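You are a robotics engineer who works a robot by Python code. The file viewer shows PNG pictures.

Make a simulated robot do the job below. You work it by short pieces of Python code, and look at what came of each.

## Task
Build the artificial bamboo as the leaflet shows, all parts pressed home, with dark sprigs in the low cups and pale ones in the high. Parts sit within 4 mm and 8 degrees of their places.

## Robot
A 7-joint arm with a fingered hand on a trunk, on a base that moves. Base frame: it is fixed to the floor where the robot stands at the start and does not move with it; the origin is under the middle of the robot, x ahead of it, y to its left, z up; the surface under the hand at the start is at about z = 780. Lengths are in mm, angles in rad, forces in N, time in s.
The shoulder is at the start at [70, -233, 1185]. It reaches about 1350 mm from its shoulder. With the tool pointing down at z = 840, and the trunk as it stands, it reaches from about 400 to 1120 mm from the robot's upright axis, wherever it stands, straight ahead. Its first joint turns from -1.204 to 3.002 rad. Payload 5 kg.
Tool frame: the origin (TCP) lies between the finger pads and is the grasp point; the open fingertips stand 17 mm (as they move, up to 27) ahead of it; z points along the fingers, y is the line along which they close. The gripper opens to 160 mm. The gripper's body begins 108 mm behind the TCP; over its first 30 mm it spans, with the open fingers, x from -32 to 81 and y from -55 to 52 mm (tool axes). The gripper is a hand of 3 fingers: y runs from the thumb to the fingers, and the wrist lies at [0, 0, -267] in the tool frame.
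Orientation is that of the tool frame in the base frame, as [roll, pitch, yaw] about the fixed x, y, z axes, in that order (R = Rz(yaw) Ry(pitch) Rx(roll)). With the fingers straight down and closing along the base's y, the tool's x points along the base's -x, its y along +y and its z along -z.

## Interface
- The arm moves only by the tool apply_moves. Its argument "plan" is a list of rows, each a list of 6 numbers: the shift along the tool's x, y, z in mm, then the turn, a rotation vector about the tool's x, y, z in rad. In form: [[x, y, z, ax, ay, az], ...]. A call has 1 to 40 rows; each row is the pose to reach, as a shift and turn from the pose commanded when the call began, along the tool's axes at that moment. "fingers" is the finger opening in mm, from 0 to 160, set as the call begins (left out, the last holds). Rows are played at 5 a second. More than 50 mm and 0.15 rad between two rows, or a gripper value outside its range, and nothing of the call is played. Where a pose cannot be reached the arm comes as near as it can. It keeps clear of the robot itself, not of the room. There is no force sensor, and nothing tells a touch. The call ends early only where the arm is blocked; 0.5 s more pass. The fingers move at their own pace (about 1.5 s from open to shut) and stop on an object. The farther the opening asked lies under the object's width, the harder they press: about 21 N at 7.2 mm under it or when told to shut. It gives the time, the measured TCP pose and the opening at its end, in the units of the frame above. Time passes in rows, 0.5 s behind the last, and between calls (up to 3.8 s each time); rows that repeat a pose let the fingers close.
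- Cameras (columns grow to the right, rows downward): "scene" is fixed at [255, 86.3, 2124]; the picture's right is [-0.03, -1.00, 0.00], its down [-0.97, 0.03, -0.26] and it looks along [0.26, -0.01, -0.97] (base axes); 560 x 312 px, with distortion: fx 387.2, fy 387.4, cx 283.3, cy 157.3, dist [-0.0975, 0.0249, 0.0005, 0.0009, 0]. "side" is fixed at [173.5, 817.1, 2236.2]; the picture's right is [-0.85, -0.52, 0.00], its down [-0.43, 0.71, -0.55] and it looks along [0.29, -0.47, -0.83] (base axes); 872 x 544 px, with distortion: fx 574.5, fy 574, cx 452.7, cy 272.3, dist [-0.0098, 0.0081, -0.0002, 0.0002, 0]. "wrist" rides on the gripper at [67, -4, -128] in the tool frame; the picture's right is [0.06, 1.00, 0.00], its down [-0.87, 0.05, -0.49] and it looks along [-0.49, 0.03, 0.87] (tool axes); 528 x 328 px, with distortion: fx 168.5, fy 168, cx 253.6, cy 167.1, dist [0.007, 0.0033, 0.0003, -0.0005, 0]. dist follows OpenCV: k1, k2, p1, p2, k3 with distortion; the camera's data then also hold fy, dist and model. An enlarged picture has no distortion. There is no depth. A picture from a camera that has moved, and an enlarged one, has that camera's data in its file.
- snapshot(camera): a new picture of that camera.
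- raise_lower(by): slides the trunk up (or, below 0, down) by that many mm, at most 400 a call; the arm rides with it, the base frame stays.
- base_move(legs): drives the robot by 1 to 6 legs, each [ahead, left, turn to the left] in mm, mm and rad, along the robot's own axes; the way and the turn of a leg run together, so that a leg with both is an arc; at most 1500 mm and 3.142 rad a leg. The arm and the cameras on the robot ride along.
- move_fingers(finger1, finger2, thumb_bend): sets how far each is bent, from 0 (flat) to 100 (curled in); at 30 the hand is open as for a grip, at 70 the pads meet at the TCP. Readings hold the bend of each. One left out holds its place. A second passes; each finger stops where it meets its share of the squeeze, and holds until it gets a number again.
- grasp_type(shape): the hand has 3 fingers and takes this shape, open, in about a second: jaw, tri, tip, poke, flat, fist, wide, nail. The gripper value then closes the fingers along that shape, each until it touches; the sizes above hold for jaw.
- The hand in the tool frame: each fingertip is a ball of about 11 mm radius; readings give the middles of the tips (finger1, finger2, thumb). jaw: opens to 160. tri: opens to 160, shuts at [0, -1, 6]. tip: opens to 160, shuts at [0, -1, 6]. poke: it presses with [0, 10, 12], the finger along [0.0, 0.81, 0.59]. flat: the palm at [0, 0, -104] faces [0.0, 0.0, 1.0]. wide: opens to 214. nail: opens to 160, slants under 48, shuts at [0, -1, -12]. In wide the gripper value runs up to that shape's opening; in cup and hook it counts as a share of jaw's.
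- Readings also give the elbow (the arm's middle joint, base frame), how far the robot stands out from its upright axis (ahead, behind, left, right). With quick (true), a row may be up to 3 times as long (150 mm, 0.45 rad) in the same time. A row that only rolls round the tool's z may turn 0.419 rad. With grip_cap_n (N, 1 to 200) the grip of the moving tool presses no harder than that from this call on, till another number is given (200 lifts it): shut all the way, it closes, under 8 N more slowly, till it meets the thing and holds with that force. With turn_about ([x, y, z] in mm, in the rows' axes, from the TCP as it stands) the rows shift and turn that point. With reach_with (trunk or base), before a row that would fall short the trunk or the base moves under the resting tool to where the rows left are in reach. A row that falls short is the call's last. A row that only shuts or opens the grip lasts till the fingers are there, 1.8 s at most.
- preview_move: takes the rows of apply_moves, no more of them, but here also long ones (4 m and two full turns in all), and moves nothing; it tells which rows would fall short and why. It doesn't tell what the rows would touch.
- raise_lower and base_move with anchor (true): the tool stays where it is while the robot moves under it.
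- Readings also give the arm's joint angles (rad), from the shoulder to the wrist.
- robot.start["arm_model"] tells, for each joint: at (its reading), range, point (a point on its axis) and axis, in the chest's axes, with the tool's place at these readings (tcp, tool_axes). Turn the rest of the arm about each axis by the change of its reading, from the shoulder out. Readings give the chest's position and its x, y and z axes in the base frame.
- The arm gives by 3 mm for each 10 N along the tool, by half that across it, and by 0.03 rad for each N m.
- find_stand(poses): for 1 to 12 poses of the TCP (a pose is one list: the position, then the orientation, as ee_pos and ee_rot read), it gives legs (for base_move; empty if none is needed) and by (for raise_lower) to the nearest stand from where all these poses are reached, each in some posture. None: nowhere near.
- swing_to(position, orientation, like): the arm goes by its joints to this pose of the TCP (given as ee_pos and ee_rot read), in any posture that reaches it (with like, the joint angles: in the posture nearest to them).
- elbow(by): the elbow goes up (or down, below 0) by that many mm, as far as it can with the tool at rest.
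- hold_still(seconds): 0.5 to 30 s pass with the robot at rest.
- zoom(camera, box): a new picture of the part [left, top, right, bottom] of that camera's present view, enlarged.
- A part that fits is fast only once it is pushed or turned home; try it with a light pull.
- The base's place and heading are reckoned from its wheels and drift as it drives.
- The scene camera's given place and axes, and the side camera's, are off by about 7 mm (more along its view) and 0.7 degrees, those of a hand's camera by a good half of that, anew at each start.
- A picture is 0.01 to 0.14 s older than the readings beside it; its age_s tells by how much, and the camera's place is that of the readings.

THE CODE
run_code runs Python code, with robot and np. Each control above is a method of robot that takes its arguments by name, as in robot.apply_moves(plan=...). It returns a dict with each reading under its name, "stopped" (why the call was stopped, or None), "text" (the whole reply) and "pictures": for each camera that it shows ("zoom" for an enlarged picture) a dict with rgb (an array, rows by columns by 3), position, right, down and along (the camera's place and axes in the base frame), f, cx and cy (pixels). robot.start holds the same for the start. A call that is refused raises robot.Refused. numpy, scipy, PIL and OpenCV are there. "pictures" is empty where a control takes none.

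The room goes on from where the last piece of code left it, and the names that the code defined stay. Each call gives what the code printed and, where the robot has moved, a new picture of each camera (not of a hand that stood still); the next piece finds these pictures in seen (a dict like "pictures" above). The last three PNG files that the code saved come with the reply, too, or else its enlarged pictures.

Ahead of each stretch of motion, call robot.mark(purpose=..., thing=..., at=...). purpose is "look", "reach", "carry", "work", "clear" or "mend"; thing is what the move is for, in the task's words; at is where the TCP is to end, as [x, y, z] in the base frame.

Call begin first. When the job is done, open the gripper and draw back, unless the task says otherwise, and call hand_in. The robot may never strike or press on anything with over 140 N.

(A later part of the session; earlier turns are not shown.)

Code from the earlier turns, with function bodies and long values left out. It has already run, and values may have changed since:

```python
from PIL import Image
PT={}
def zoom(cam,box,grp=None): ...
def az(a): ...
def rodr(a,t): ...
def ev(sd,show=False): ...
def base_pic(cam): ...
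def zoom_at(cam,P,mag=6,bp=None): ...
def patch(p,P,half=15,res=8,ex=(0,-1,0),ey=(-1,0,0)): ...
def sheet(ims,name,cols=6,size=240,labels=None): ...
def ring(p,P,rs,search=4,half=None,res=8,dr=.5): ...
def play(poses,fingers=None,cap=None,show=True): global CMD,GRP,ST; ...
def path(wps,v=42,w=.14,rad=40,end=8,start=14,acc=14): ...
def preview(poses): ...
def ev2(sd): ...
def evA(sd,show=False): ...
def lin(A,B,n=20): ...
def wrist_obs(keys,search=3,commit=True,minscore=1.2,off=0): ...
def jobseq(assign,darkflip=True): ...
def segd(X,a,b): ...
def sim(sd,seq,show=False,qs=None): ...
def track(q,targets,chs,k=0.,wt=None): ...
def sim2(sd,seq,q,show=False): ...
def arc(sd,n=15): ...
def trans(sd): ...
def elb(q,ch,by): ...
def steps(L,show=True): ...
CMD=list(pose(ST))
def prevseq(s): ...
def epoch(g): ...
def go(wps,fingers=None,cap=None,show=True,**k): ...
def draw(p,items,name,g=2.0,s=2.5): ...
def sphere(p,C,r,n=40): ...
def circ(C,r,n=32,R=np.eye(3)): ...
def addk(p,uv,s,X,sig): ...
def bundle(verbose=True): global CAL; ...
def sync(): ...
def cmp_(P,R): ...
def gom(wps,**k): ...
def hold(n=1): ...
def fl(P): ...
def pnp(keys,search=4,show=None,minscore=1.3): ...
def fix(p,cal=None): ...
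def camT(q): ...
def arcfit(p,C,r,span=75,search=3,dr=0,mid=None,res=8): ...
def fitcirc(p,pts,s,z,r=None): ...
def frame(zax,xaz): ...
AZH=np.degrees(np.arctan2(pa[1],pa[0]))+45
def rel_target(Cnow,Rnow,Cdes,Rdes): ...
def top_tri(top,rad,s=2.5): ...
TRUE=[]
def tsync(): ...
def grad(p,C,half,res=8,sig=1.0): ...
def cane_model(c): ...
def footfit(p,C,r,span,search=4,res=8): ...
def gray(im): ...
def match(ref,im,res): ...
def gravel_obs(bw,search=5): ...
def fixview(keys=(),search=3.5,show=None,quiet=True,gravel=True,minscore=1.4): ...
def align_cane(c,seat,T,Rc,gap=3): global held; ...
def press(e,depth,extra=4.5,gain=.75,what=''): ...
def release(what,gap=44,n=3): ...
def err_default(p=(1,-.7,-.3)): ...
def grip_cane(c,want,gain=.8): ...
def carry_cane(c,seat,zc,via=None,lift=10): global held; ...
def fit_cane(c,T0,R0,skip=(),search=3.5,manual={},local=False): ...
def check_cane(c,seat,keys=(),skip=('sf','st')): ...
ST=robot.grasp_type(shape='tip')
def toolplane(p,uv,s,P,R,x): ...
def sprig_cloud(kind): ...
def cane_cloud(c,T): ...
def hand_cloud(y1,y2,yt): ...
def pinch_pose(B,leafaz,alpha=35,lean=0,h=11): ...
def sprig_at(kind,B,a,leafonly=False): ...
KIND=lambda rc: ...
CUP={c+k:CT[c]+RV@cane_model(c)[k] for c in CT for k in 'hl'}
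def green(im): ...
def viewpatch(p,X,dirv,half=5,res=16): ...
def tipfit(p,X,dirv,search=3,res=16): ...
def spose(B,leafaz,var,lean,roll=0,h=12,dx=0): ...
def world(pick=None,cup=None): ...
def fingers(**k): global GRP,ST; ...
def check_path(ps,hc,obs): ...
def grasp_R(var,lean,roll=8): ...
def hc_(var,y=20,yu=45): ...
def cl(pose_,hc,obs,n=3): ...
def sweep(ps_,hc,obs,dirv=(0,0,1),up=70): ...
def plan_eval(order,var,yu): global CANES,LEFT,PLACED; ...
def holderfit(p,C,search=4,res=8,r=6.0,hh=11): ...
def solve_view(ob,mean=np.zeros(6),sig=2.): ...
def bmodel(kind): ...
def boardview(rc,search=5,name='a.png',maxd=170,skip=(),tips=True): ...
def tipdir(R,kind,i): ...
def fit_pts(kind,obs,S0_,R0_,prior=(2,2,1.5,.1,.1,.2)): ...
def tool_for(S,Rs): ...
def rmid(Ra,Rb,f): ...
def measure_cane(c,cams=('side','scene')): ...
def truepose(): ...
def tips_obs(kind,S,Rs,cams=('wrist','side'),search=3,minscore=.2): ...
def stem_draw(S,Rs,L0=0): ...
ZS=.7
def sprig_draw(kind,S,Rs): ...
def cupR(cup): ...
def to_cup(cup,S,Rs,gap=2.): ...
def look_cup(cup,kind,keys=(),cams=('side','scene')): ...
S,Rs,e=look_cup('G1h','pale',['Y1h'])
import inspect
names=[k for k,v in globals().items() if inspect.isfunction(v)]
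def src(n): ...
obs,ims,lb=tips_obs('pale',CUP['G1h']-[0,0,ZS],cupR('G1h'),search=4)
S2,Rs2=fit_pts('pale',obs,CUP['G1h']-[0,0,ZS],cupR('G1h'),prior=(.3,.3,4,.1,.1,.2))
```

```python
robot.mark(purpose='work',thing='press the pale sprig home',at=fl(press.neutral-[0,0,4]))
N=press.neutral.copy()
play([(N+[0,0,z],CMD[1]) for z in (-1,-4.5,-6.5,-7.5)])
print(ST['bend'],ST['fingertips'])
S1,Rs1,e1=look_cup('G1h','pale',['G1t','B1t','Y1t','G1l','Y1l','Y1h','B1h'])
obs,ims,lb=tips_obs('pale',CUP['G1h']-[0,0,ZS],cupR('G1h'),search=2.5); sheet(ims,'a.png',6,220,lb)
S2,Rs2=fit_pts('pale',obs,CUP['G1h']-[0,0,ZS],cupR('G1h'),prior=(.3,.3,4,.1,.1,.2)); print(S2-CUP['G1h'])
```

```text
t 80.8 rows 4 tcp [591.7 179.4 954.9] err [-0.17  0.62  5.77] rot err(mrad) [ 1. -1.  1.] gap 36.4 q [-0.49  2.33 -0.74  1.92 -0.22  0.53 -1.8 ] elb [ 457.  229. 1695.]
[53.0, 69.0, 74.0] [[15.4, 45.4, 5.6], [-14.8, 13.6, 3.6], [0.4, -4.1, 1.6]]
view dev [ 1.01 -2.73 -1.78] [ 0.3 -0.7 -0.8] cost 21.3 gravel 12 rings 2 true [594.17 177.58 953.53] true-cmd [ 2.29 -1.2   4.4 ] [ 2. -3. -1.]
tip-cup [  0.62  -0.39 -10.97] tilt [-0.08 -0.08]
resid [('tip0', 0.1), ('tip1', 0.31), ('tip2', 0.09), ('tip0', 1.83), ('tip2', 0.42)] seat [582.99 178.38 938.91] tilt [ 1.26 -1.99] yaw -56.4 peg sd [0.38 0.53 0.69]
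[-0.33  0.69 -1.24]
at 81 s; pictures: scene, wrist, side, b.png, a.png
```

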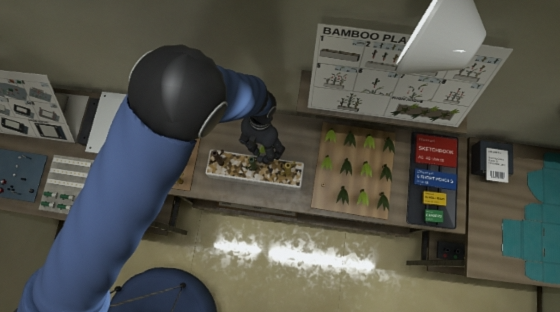

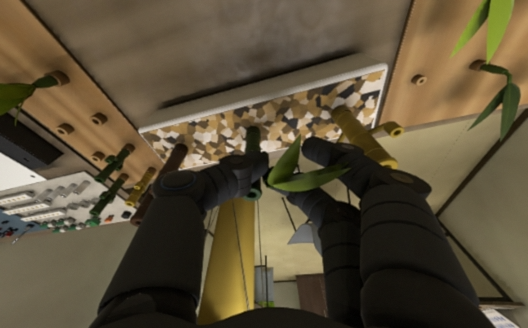

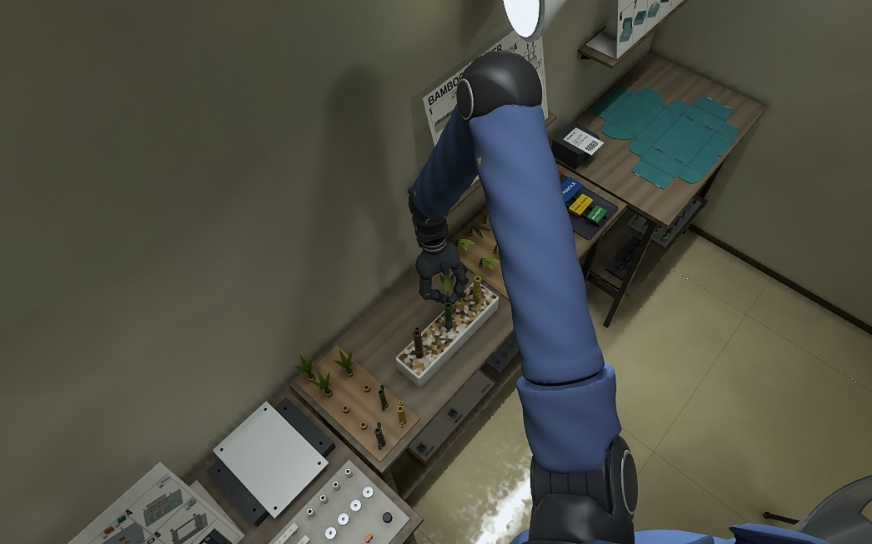

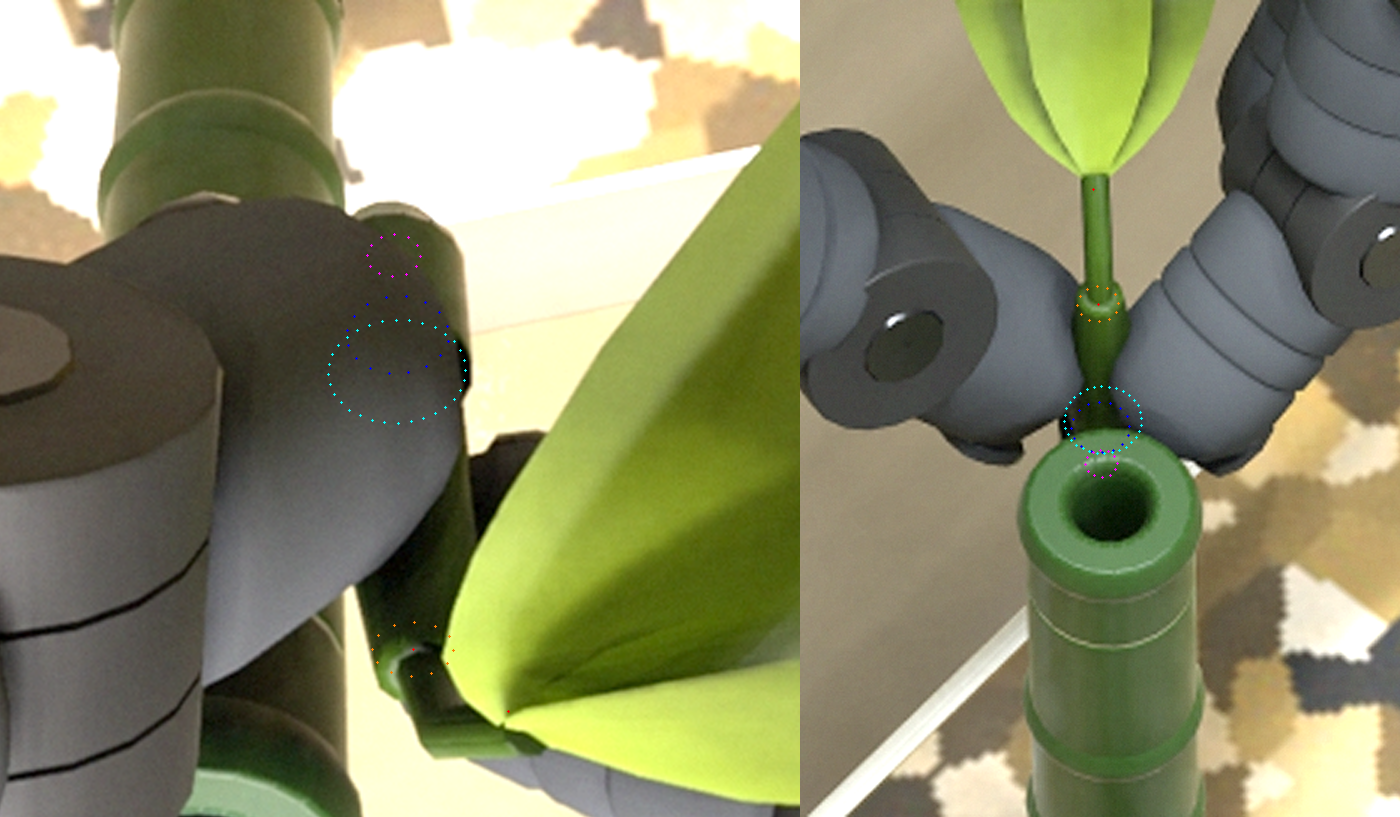

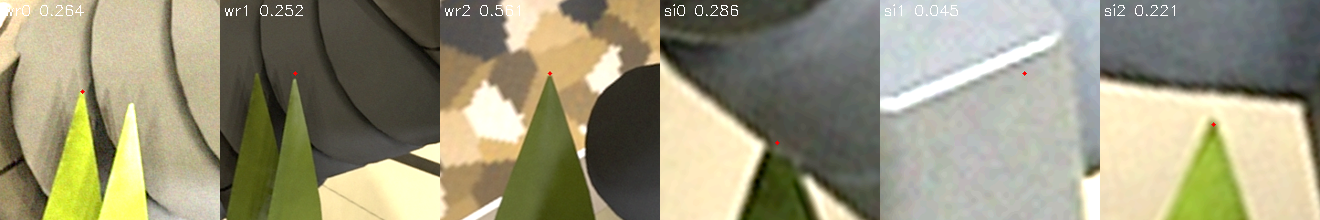

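```python
robot.mark(purpose='work',thing='light pull on the pale sprig',at=fl(N+[0,0,1]))
play([(N+[0,0,z],CMD[1]) for z in (-2.5,1.0)])
print(ST['bend'],ST['fingertips'])
S1,Rs1,e1=look_cup('G1h','pale',['G1t','B1t','Y1t','G1l','Y1l','Y1h','B1h'])
obs,ims,lb=tips_obs('pale',CUP['G1h']-[0,0,ZS],cupR('G1h'),search=2.5); sheet(ims,'a.png',6,220,lb)
S2,Rs2=fit_pts('pale',obs,CUP['G1h']-[0,0,ZS],cupR('G1h'),prior=(.3,.3,4,.1,.1,.2)); print(S2-CUP['G1h'])
```

```text
t 81.6 rows 2 tcp [591.7 178.7 958.5] err [-0.17 -0.08  0.87] rot err(mrad) [ 1. -4. -1.] gap 36.8 q [-0.47  2.33 -0.75  1.93 -0.22  0.53 -1.8 ] elb [ 452.  228. 1702.]
[53.0, 69.0, 74.0] [[15.4, 45.4, 5.6], [-14.8, 15.1, 4.5], [0.4, -4.1, 1.6]]
view dev [ 0.08 -3.35 -1.38] [-0.9 -1.9 -0.1] cost 30.1 gravel 14 rings 1 true [593.52 178.14 957.5 ] true-cmd [ 1.64 -0.64 -0.13] [ 3. -5. -1.]
tip-cup [ 0.03  0.2  -7.03] tilt [-0.21 -0.15]
resid [('tip0', 0.24), ('tip1', 2.61), ('tip2', 0.33), ('tip0', 1.8)] seat [582.93 178.75 941.88] tilt [ 0.66 -1.5 ] yaw -56.3 peg sd [0.66 0.91 1.09]
[-0.39  1.06  1.72]
at 82 s; pictures: scene, wrist, side, b.png, a.png
```

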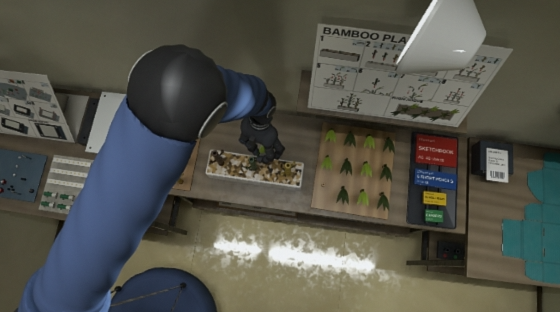

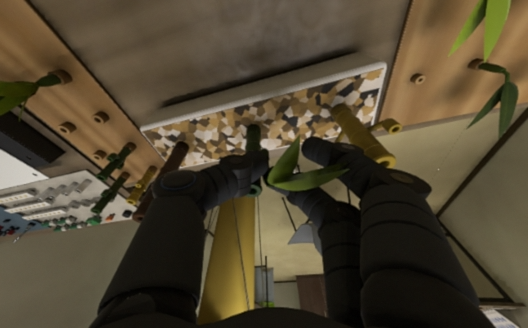

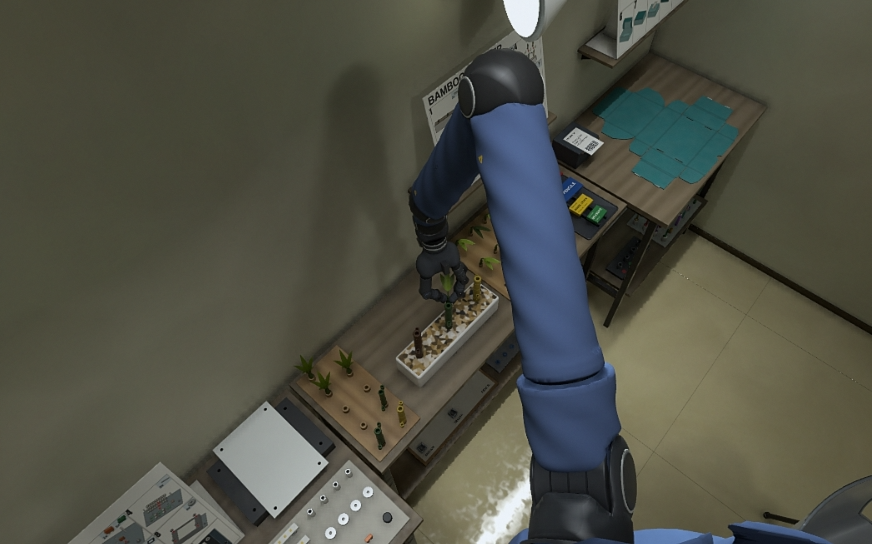

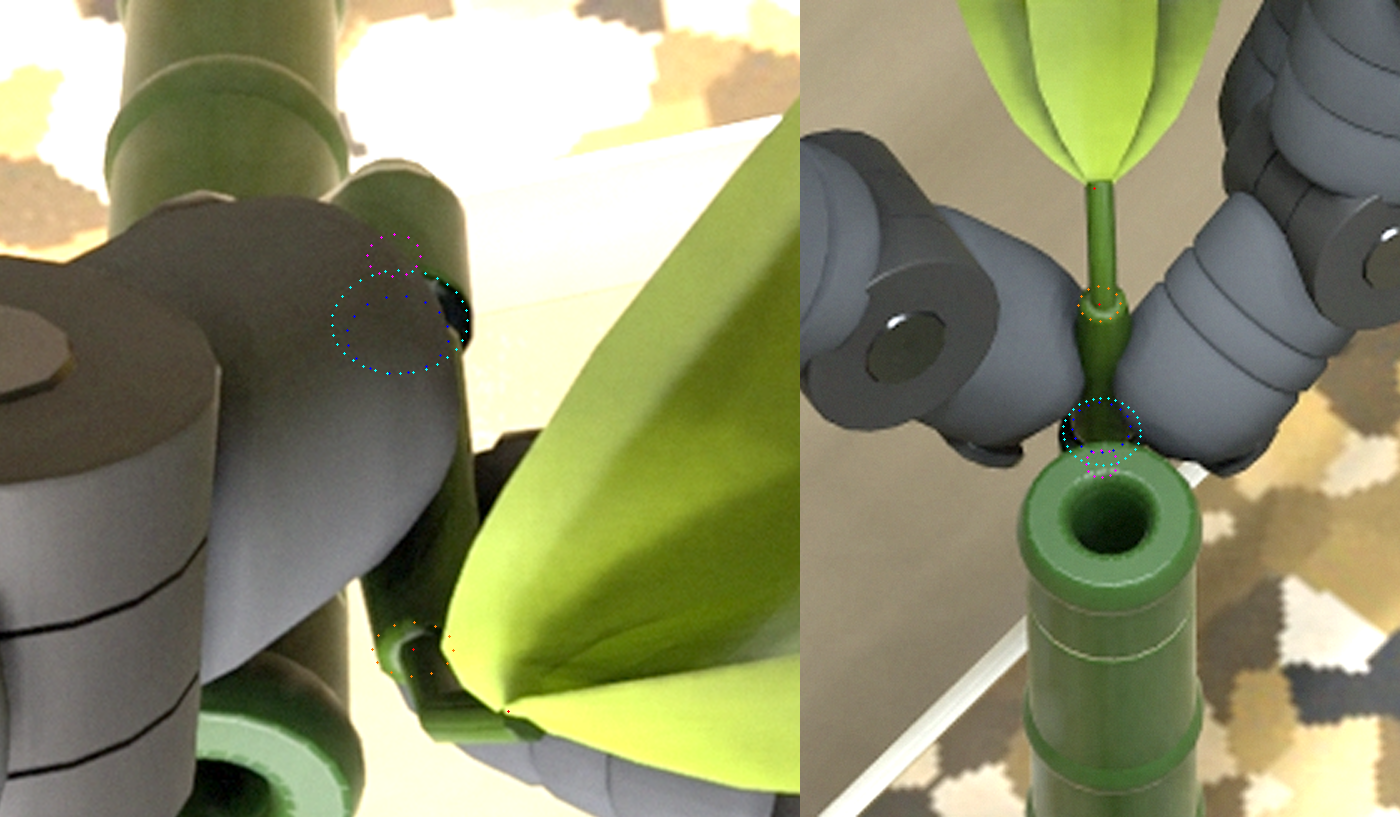

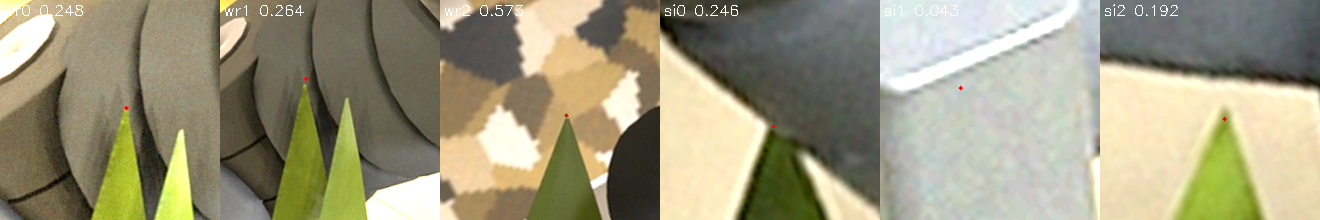

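```python
for c,cr,P,R,rd in TRUE[-40:]:
    print(c.round(1),'true-cmd',(P-c).round(2),'read-cmd',(rd-c).round(2))
print(ST['text'])
q=zoom_at('side',CUP['G1h']+[0,0,5],20); a=draw(q,[],None,4,1.5)
q=zoom_at('wrist',CUP['G1h'],10); b=draw(q,[],None,4,2.5)
Image.fromarray(np.hstack([a[:816,354:954],b[:816,260:1060]])).save('a.png')
```

```text
[672.1 439.2 891. ] true-cmd [ 3.02  0.05 -0.93] read-cmd [ 1.91  1.31 -0.37]
[669.5 438.3 891. ] true-cmd [ 1.52 -0.13 -0.76] read-cmd [0.96 0.25 0.23]
[669.5 438.3 891. ] true-cmd [ 1.5  -0.09 -0.76] read-cmd [0.96 0.25 0.23]
[566.5 195.7 979.5] true-cmd [-0.4  -1.18 -1.24] read-cmd [-1.68 -0.61  0.09]
[566.5 195.7 979.5] true-cmd [-0.52 -0.97 -0.98] read-cmd [-1.68 -0.61  0.09]
[568.3 195.9 971.6] true-cmd [ 0.62 -0.78  0.69] read-cmd [-0.44 -0.33  0.91]
[567.6 194.8 948.5] true-cmd [ 1.37 -1.11  5.14] read-cmd [ 0.38 -0.07  5.07]
[618.7 526.4 886. ] true-cmd [-0.19 -0.3  -0.81] read-cmd [-0.61  0.04 -0.65]
[620.3 526.4 886. ] true-cmd [ 0.92  0.18 -1.24] read-cmd [ 0.1  -0.39 -0.95]
[545.   79.6 973.3] true-cmd [ 0.71 -0.22  1.01] read-cmd [-0.51  1.85  1.14]
[546.   78.8 963.7] true-cmd [-0.71  0.49  1.54] read-cmd [-1.07  1.98  1.97]
[546.   78.8 941.9] true-cmd [ 0.8  -1.21  5.5 ] read-cmd [-1.07  0.28  5.75]
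[515.4 -42.4 868.5] true-cmd [-0.18 -0.57 -1.12] read-cmd [-1.15  0.91 -0.2 ]
[506.4 -43.2 812.7] true-cmd [0.04 1.25 4.94] read-cmd [0.04 1.25 4.94]
[506.5 -43.6 814.6] true-cmd [-1.84  0.11  1.59] read-cmd [-2.38  0.76  0.94]
[506.5 -43.6 814.6] true-cmd [-0.09 -2.35 -1.45] read-cmd [-2.38  0.76  0.94]
[506.6 -41.5 815.2] true-cmd [-0.06 -3.48  2.99] read-cmd [-1.86 -0.14  0.07]
[506.8 -42.4 905.2] true-cmd [-0.72  0.33 -0.03] read-cmd [-0.72  0.33 -0.03]
[593.6 178.5 976.7] true-cmd [ 3.48 -1.24 -2.08] read-cmd [ 0.58  0.03 -1.25]
[591.6 178.8 968.1] true-cmd [ 1.54 -0.83 -0.3 ] read-cmd [-0.35 -0.2   0.95]
[591.9 178.8 953.1] true-cmd [ 1.84 -0.67  1.91] read-cmd [-0.77 -0.68  2.27]
[591.9 178.8 959.4] true-cmd [ 2.07 -1.45  0.64] read-cmd [-0.67 -0.08  1.27]
[591.9 178.8 949.1] true-cmd [ 2.29 -1.2   4.4 ] read-cmd [-0.17  0.62  5.77]
[591.9 178.8 957.6] true-cmd [ 1.64 -0.64 -0.13] read-cmd [-0.17 -0.08  0.87]
t: 81.6
ee_pos: [591.7, 178.7, 958.5]
ee_rot: [-3.138, 0.228, -0.507]
finger_gap: 36.8
shape: fingers
bend: [53.0, 69.0, 74.0]
fingertips: [[15.4, 45.4, 5.6], [-14.8, 15.1, 4.5], [0.4, -4.1, 1.6]]
joint angles: [-0.473, 2.335, -0.749, 1.932, -0.222, 0.527, -1.799]
elbow: [452.3, 228.3, 1701.7]
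joints allow a turn about the tool's z of: [5.061, -1.396]
trunk travel left (down, up): [-774.0, 166.0]
robot x, y, heading: [-35.0, 745.9, 0.368]
stands out: [477.0, 280.0, 280.0, 861.0]
chest position: [-25.8, 740.9, 1384.1]
chest axes: [[0.9327, 0.3607, -0.0025], [-0.3607, 0.9327, 0.0061], [0.0045, -0.0048, 1.0]]
at 82 s; pictures: a.png
```

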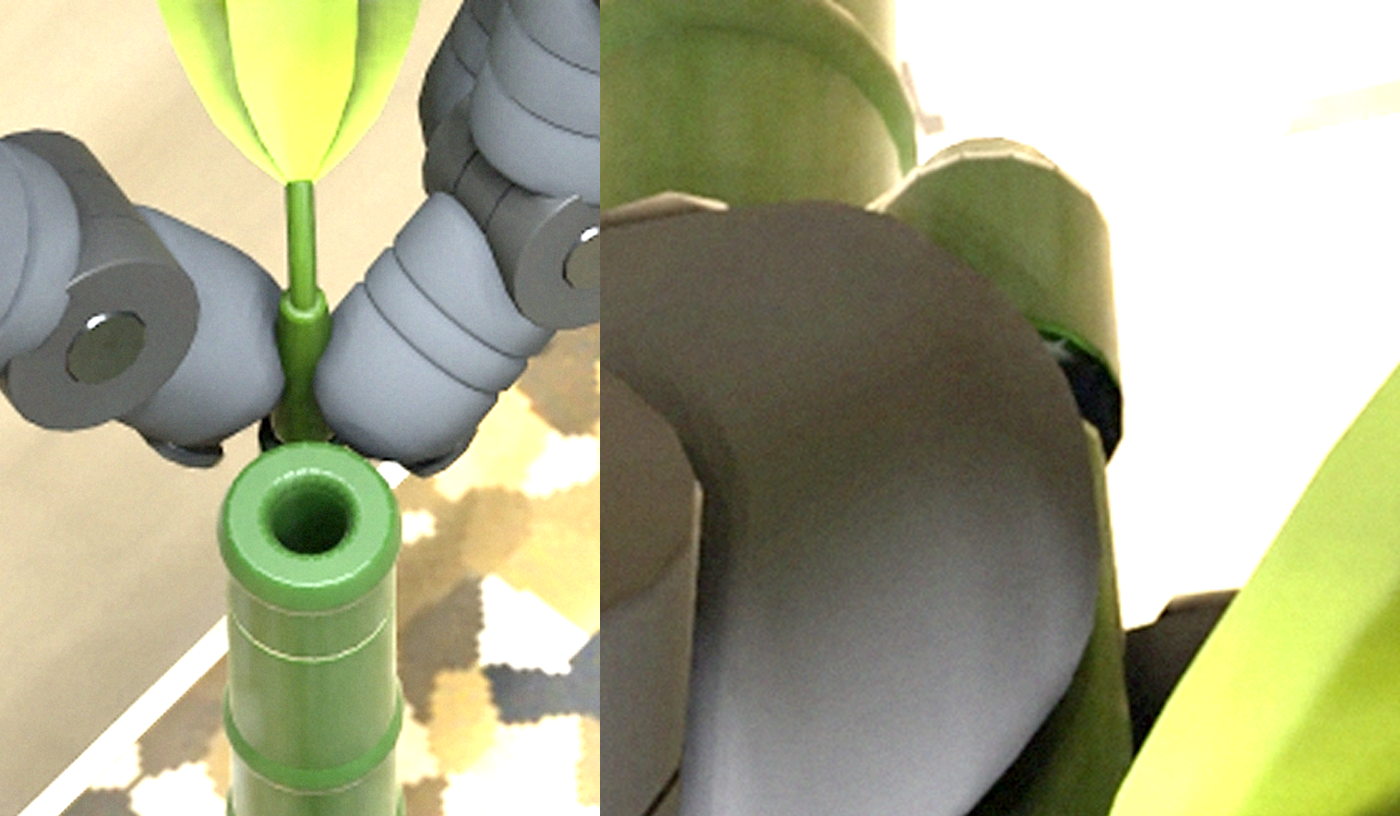

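```python
robot.mark(purpose='work',thing='press the pale sprig home',at=fl(N-[0,0,3]))
play([(N+[0,0,z],CMD[1]) for z in (-2.5,-6,-8.5,-9.5)])
print(ST['bend'],ST['fingertips'])
S1,Rs1,e1=look_cup('G1h','pale',['G1t','B1t','Y1t','G1l','Y1l','Y1h','B1h'])
obs,ims,lb=tips_obs('pale',CUP['G1h']-[0,0,ZS],cupR('G1h'),search=2.5); sheet(ims,'a.png',6,220,lb)
S2,Rs2=fit_pts('pale',obs,CUP['G1h']-[0,0,ZS],cupR('G1h'),prior=(.3,.3,4,.1,.1,.2)); print(S2-CUP['G1h'])
SIDE0=zoom_at('side',CUP['G1h']+[10,-15,30],10); SC0=zoom_at('scene',CUP['G1h']+[10,-15,30],8)
```

```text
t 82.5 rows 4 tcp [592.1 179.3 953.7] err [0.23 0.52 6.57] rot err(mrad) [-0.  0.  0.] gap 36.0 q [-0.5   2.33 -0.74  1.92 -0.21  0.53 -1.79] elb [ 457.  232. 1695.]
[53.0, 69.0, 74.0] [[15.4, 45.4, 5.6], [-14.8, 15.1, 4.5], [0.1, -2.9, 0.8]]
view dev [ 1.58 -2.4  -1.59] [-1.2 -2.1  1.3] cost 25.2 gravel 13 rings 2 true [594.43 178.18 952.75] true-cmd [ 2.55 -0.6   5.62] [ 2. -1. -1.]
tip-cup [  0.85   0.22 -11.74] tilt [ 0.   -0.09]
resid [('tip0', 0.14), ('tip1', 0.27), ('tip2', 0.13), ('tip2', 0.32)] seat [583.03 178.16 938.71] tilt [ 0.93 -1.17] yaw -56.4 peg sd [0.39 0.5  0.71]
[-0.29  0.47 -1.44]
at 82 s; pictures: scene, wrist, side, b.png, a.png
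```

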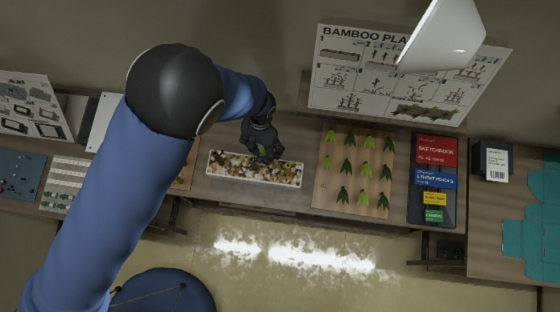

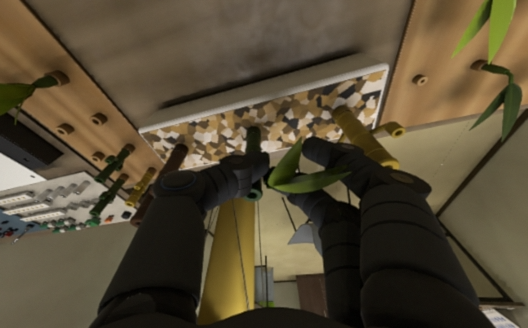

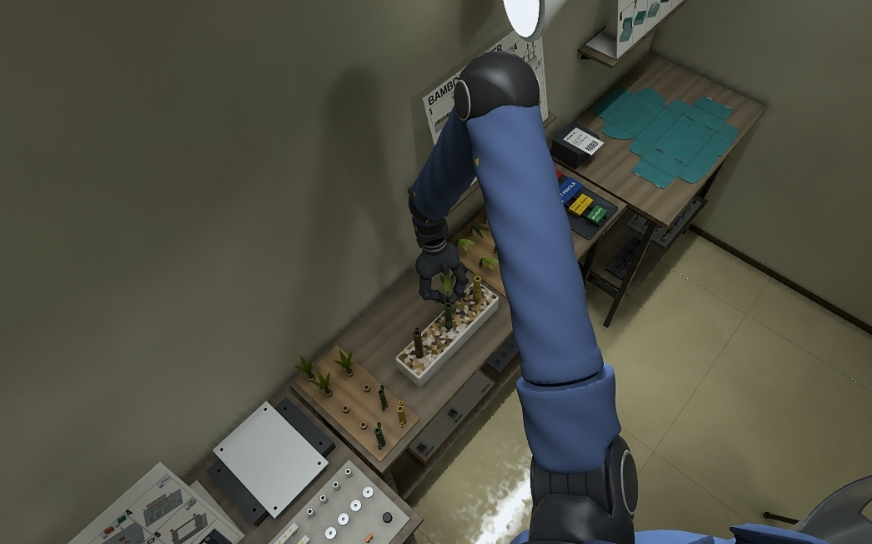

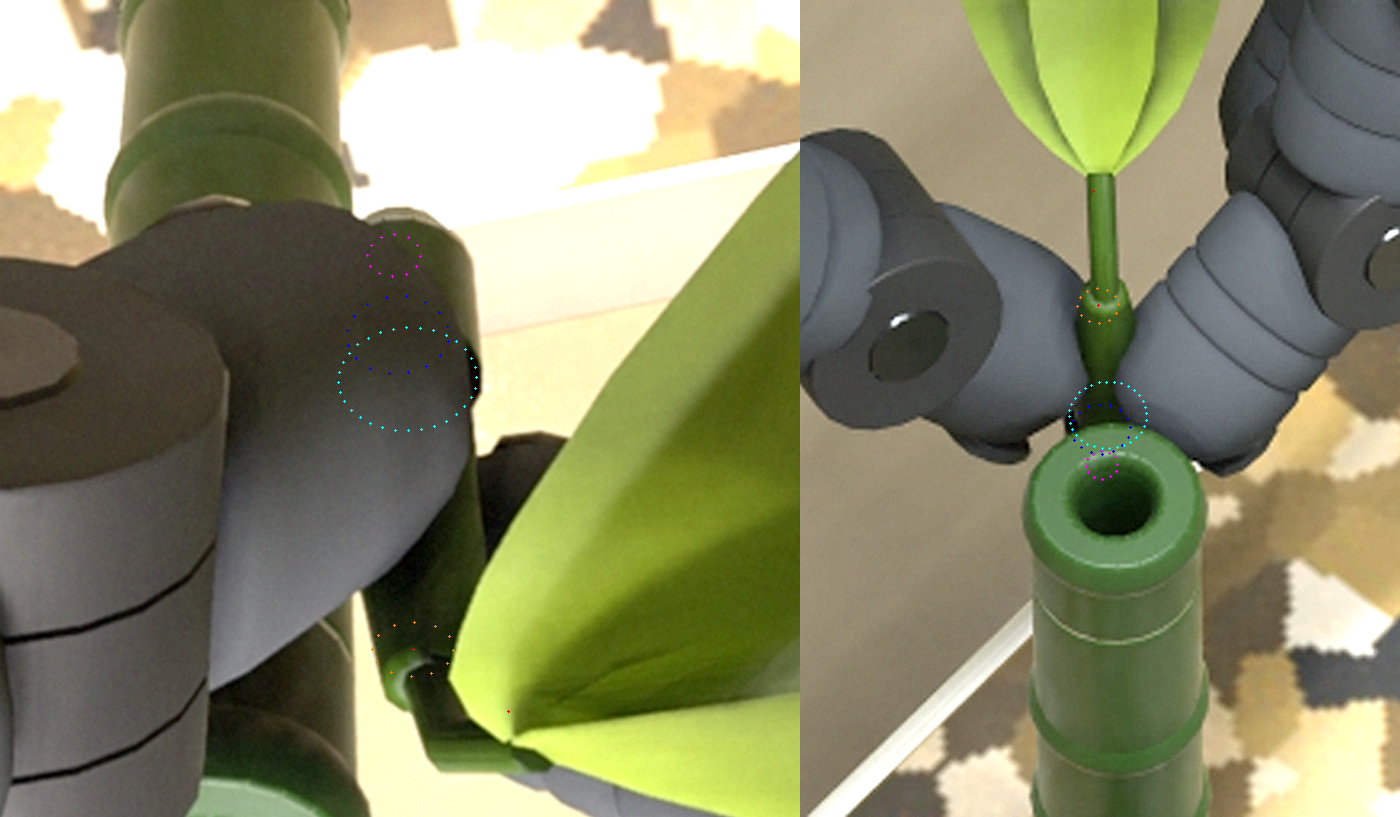

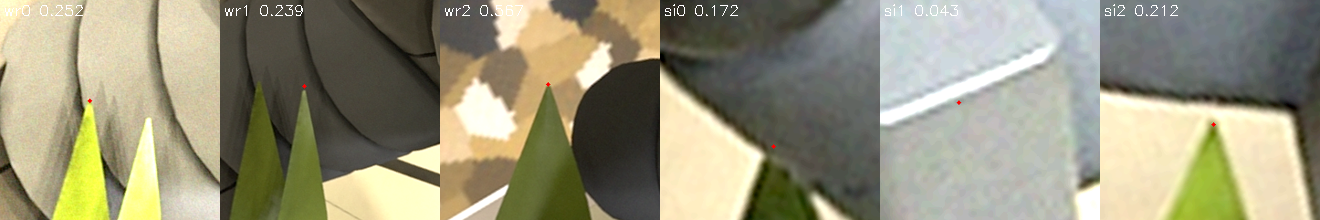

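```python
robot.mark(purpose='clear',thing='pale sprig',at=fl(N+[0,0,-4]))
play([(N+[0,0,-4.3],CMD[1])])
fingers(finger2=64.5,thumb_bend=65)
S1,Rs1,e1=look_cup('G1h','pale',['G1t','B1t','Y1t','G1l','Y1l','Y1h','B1h'])
obs,ims,lb=tips_obs('pale',CUP['G1h']-[0,0,ZS],cupR('G1h'),search=3); sheet(ims,'a.png',6,220,lb)
S2,Rs2=fit_pts('pale',obs,CUP['G1h']-[0,0,ZS],cupR('G1h'),prior=(.3,.3,4,.1,.1,.2)); print(S2-CUP['G1h'])
SIDE1=zoom_at('side',CUP['G1h']+[10,-15,30],10); SC1=zoom_at('scene',CUP['G1h']+[10,-15,30],8)
Image.fromarray(np.hstack([draw(p,[],None,2.5,1.5)[:,354:954] for p in (SIDE0,SIDE1)])).save('c.png')
```

```text
t 83.1 rows 1 tcp [592.4 178.7 953.9] err [ 0.53 -0.08  1.57] rot err(mrad) [-0.  0.  0.] gap 36.4 q [-0.49  2.33 -0.74  1.93 -0.21  0.53 -1.79] elb [ 452.  233. 1697.]
bend [53.0, 64.0, 64.0] tips [[15.4, 45.4, 5.6], [-14.4, 22.7, 6.1], [0.0, -21.3, 4.8]] gap 53.7
view dev [ 1.52 -3.28 -2.18] [-0.9 -2.6 -0.3] cost 11.7 gravel 9 rings 2 true [593.89 178.22 951.91] true-cmd [ 2.01 -0.55 -0.42] [ 2. -5. -0.]
tip-cup [  0.4    0.27 -12.62] tilt [-0.21 -0.13]
resid [] seat [583.32 177.69 939.45] tilt [0. 0.] yaw -55.6 peg sd [2.12 2.12 4.  ]
[ 0.   0.  -0.7]
at 84 s; pictures: scene, wrist, side, b.png, a.png, c.png
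```

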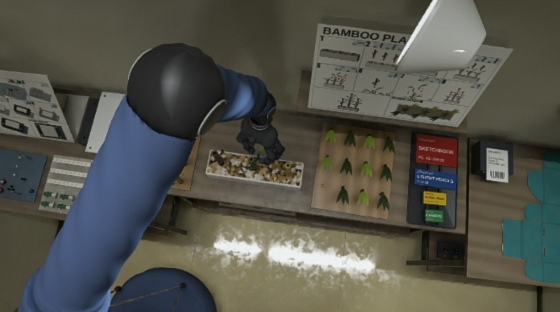

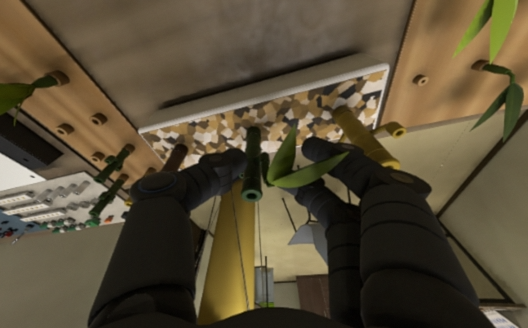

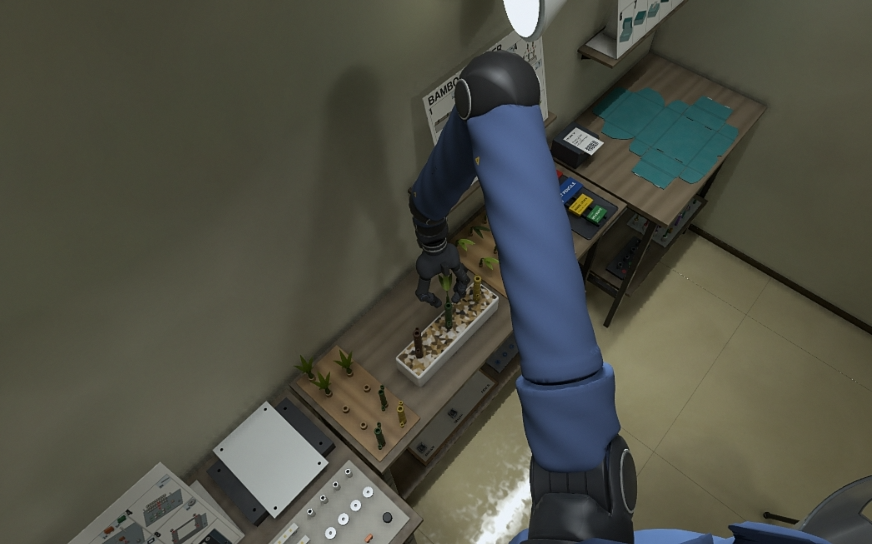

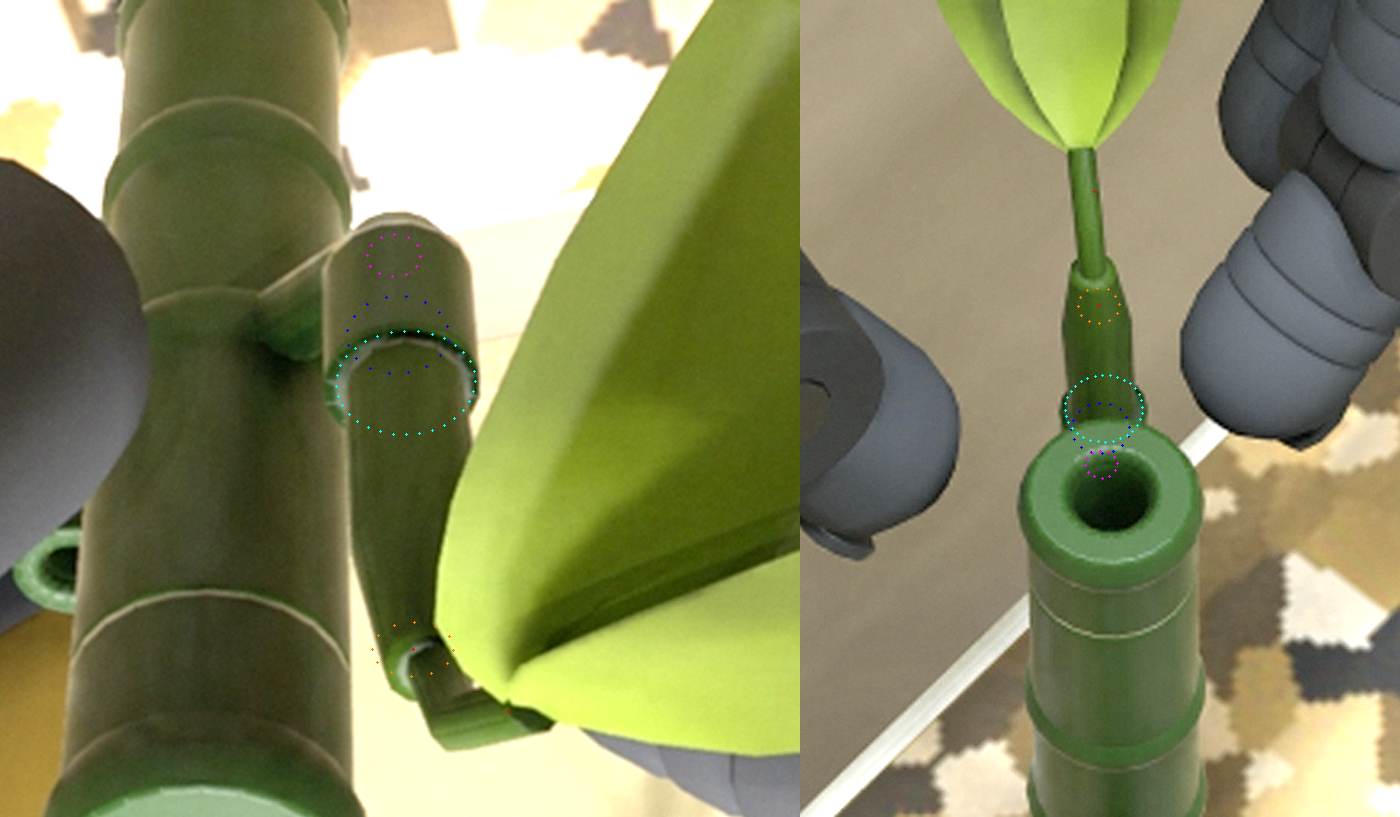

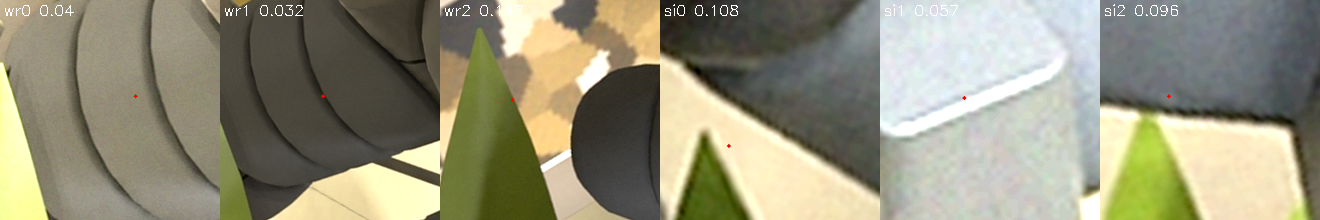

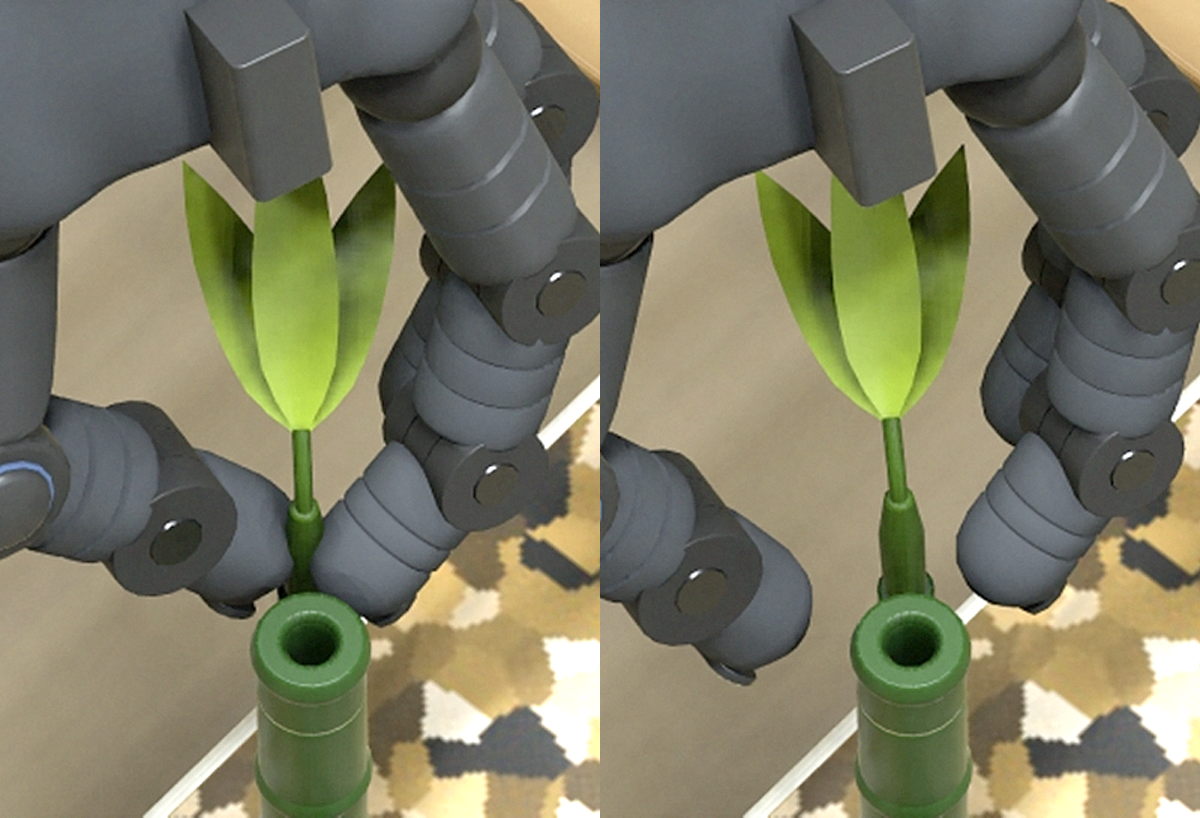

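```python
R0_=rodr(np.cross([0,0,1],az(AZH+20)),np.radians(3.5))@frame([0,0,1],AZH+4)
S2,Rs2=CUP['G1h'].copy(),R0_
for it in range(2):
    obs,ims,lb=tips_obs('pale',S2,Rs2,search=3 if it==0 else 1.5,minscore=.15)
    S2,Rs2=fit_pts('pale',obs,CUP['G1h'],R0_,prior=(.3,.3,4,.1,.1,.2)); print(S2-CUP['G1h'])
sheet(ims,'a.png',6,220,lb)
q=zoom_at('wrist',CUP['G1h']+[0,0,3],12)
it=[(circ(CUP['G1h'],4.8),(0,255,255)),(circ(CUP['G1h']-[0,0,12],4.8),(0,255,255))]+[(circ(S2+Rs2@[0,0,z],3.9,24,Rs2),(255,0,0)) for z in (0,18)]
Image.fromarray(np.hstack([draw(q,[],None,3,2.5)[:,300:1000],draw(q,it,None,3,2.5)[:,300:1000]])).save('b.png')
q=zoom_at('scene',CUP['G1h']+[0,0,10],16); draw(q,[],'c.png',2.5,2)
for k,p,uv,X,s in fixview.ob[-2:]: print(k)
print(PT['G1t'],PT['G1l'])
```

```text
resid [('tip0', 0.19), ('tip1', 0.19), ('tip2', 0.12), ('tip0', 1.18), ('tip2', 1.08)] seat [582.7  178.35 939.5 ] tilt [ 4.31 -4.35] yaw -52.2 peg sd [0.54 0.43 0.74]
[-0.62  0.66 -0.65]
resid [('tip0', 0.25), ('tip1', 0.21), ('tip2', 0.2), ('tip0', 1.22), ('tip2', 0.93)] seat [582.59 178.33 939.65] tilt [ 4.62 -4.24] yaw -52.4 peg sd [0.59 0.44 0.78]
[-0.73  0.64 -0.51]
G1t
Y1h
[569.77 197.88 963.41] [556.33 218.09 916.2 ]
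at 84 s; pictures: a.png, b.png, c.png
```

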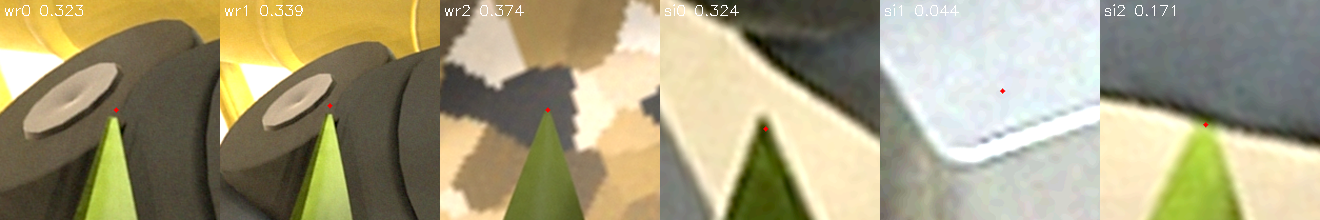

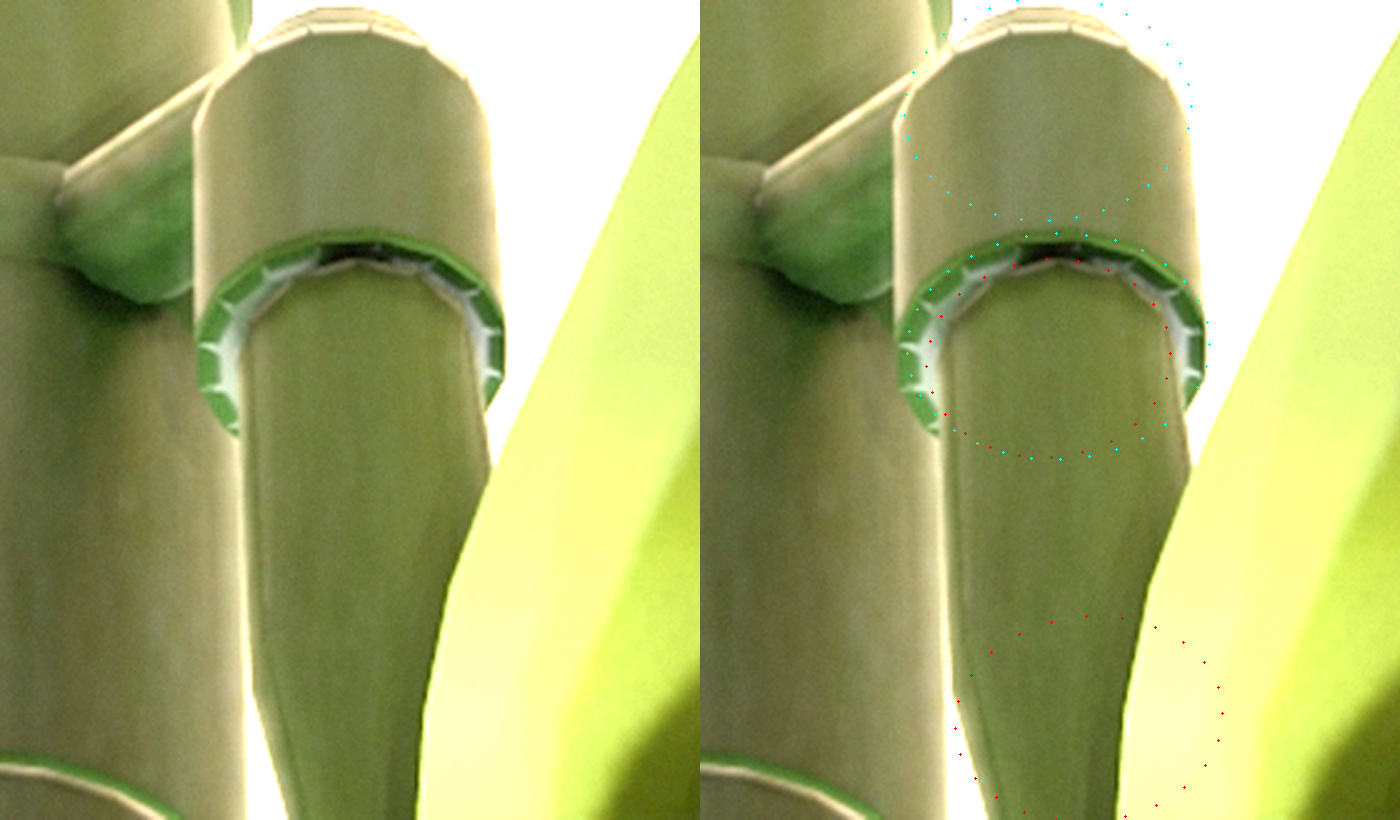

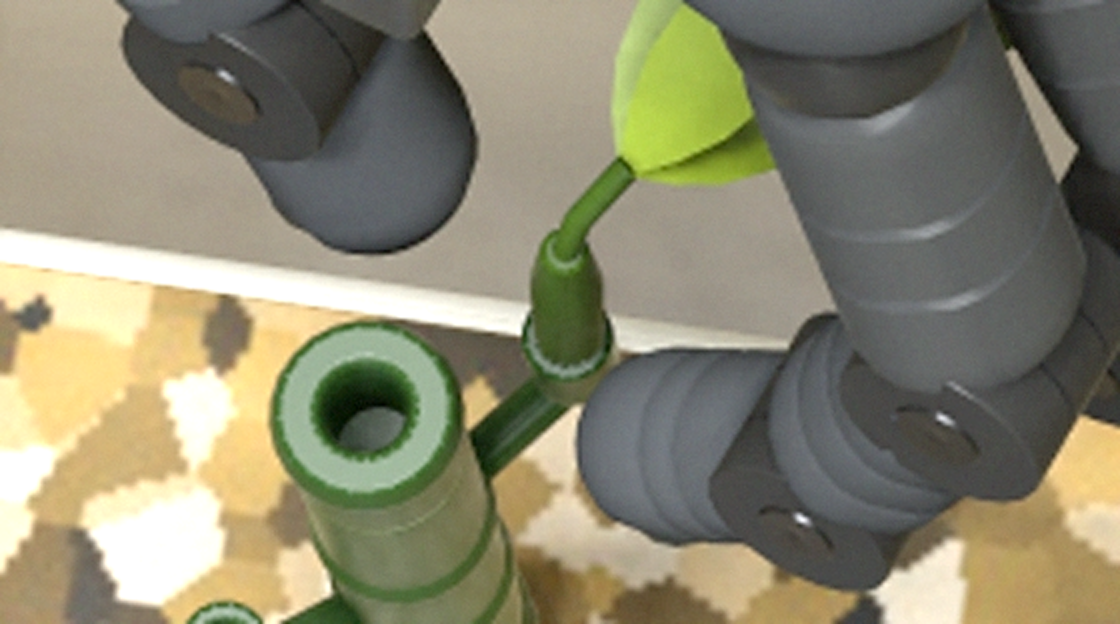

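```python
ims=[]
for i,box in enumerate([[305,20,398,72],[305,62,398,114],[365,75,458,127]]):
    p=zoom('scene',box); draw(p,[],'abc'[i]+'.png',1.3,2.4)
```

```text
at 84 s; pictures: a.png, b.png, c.png
```

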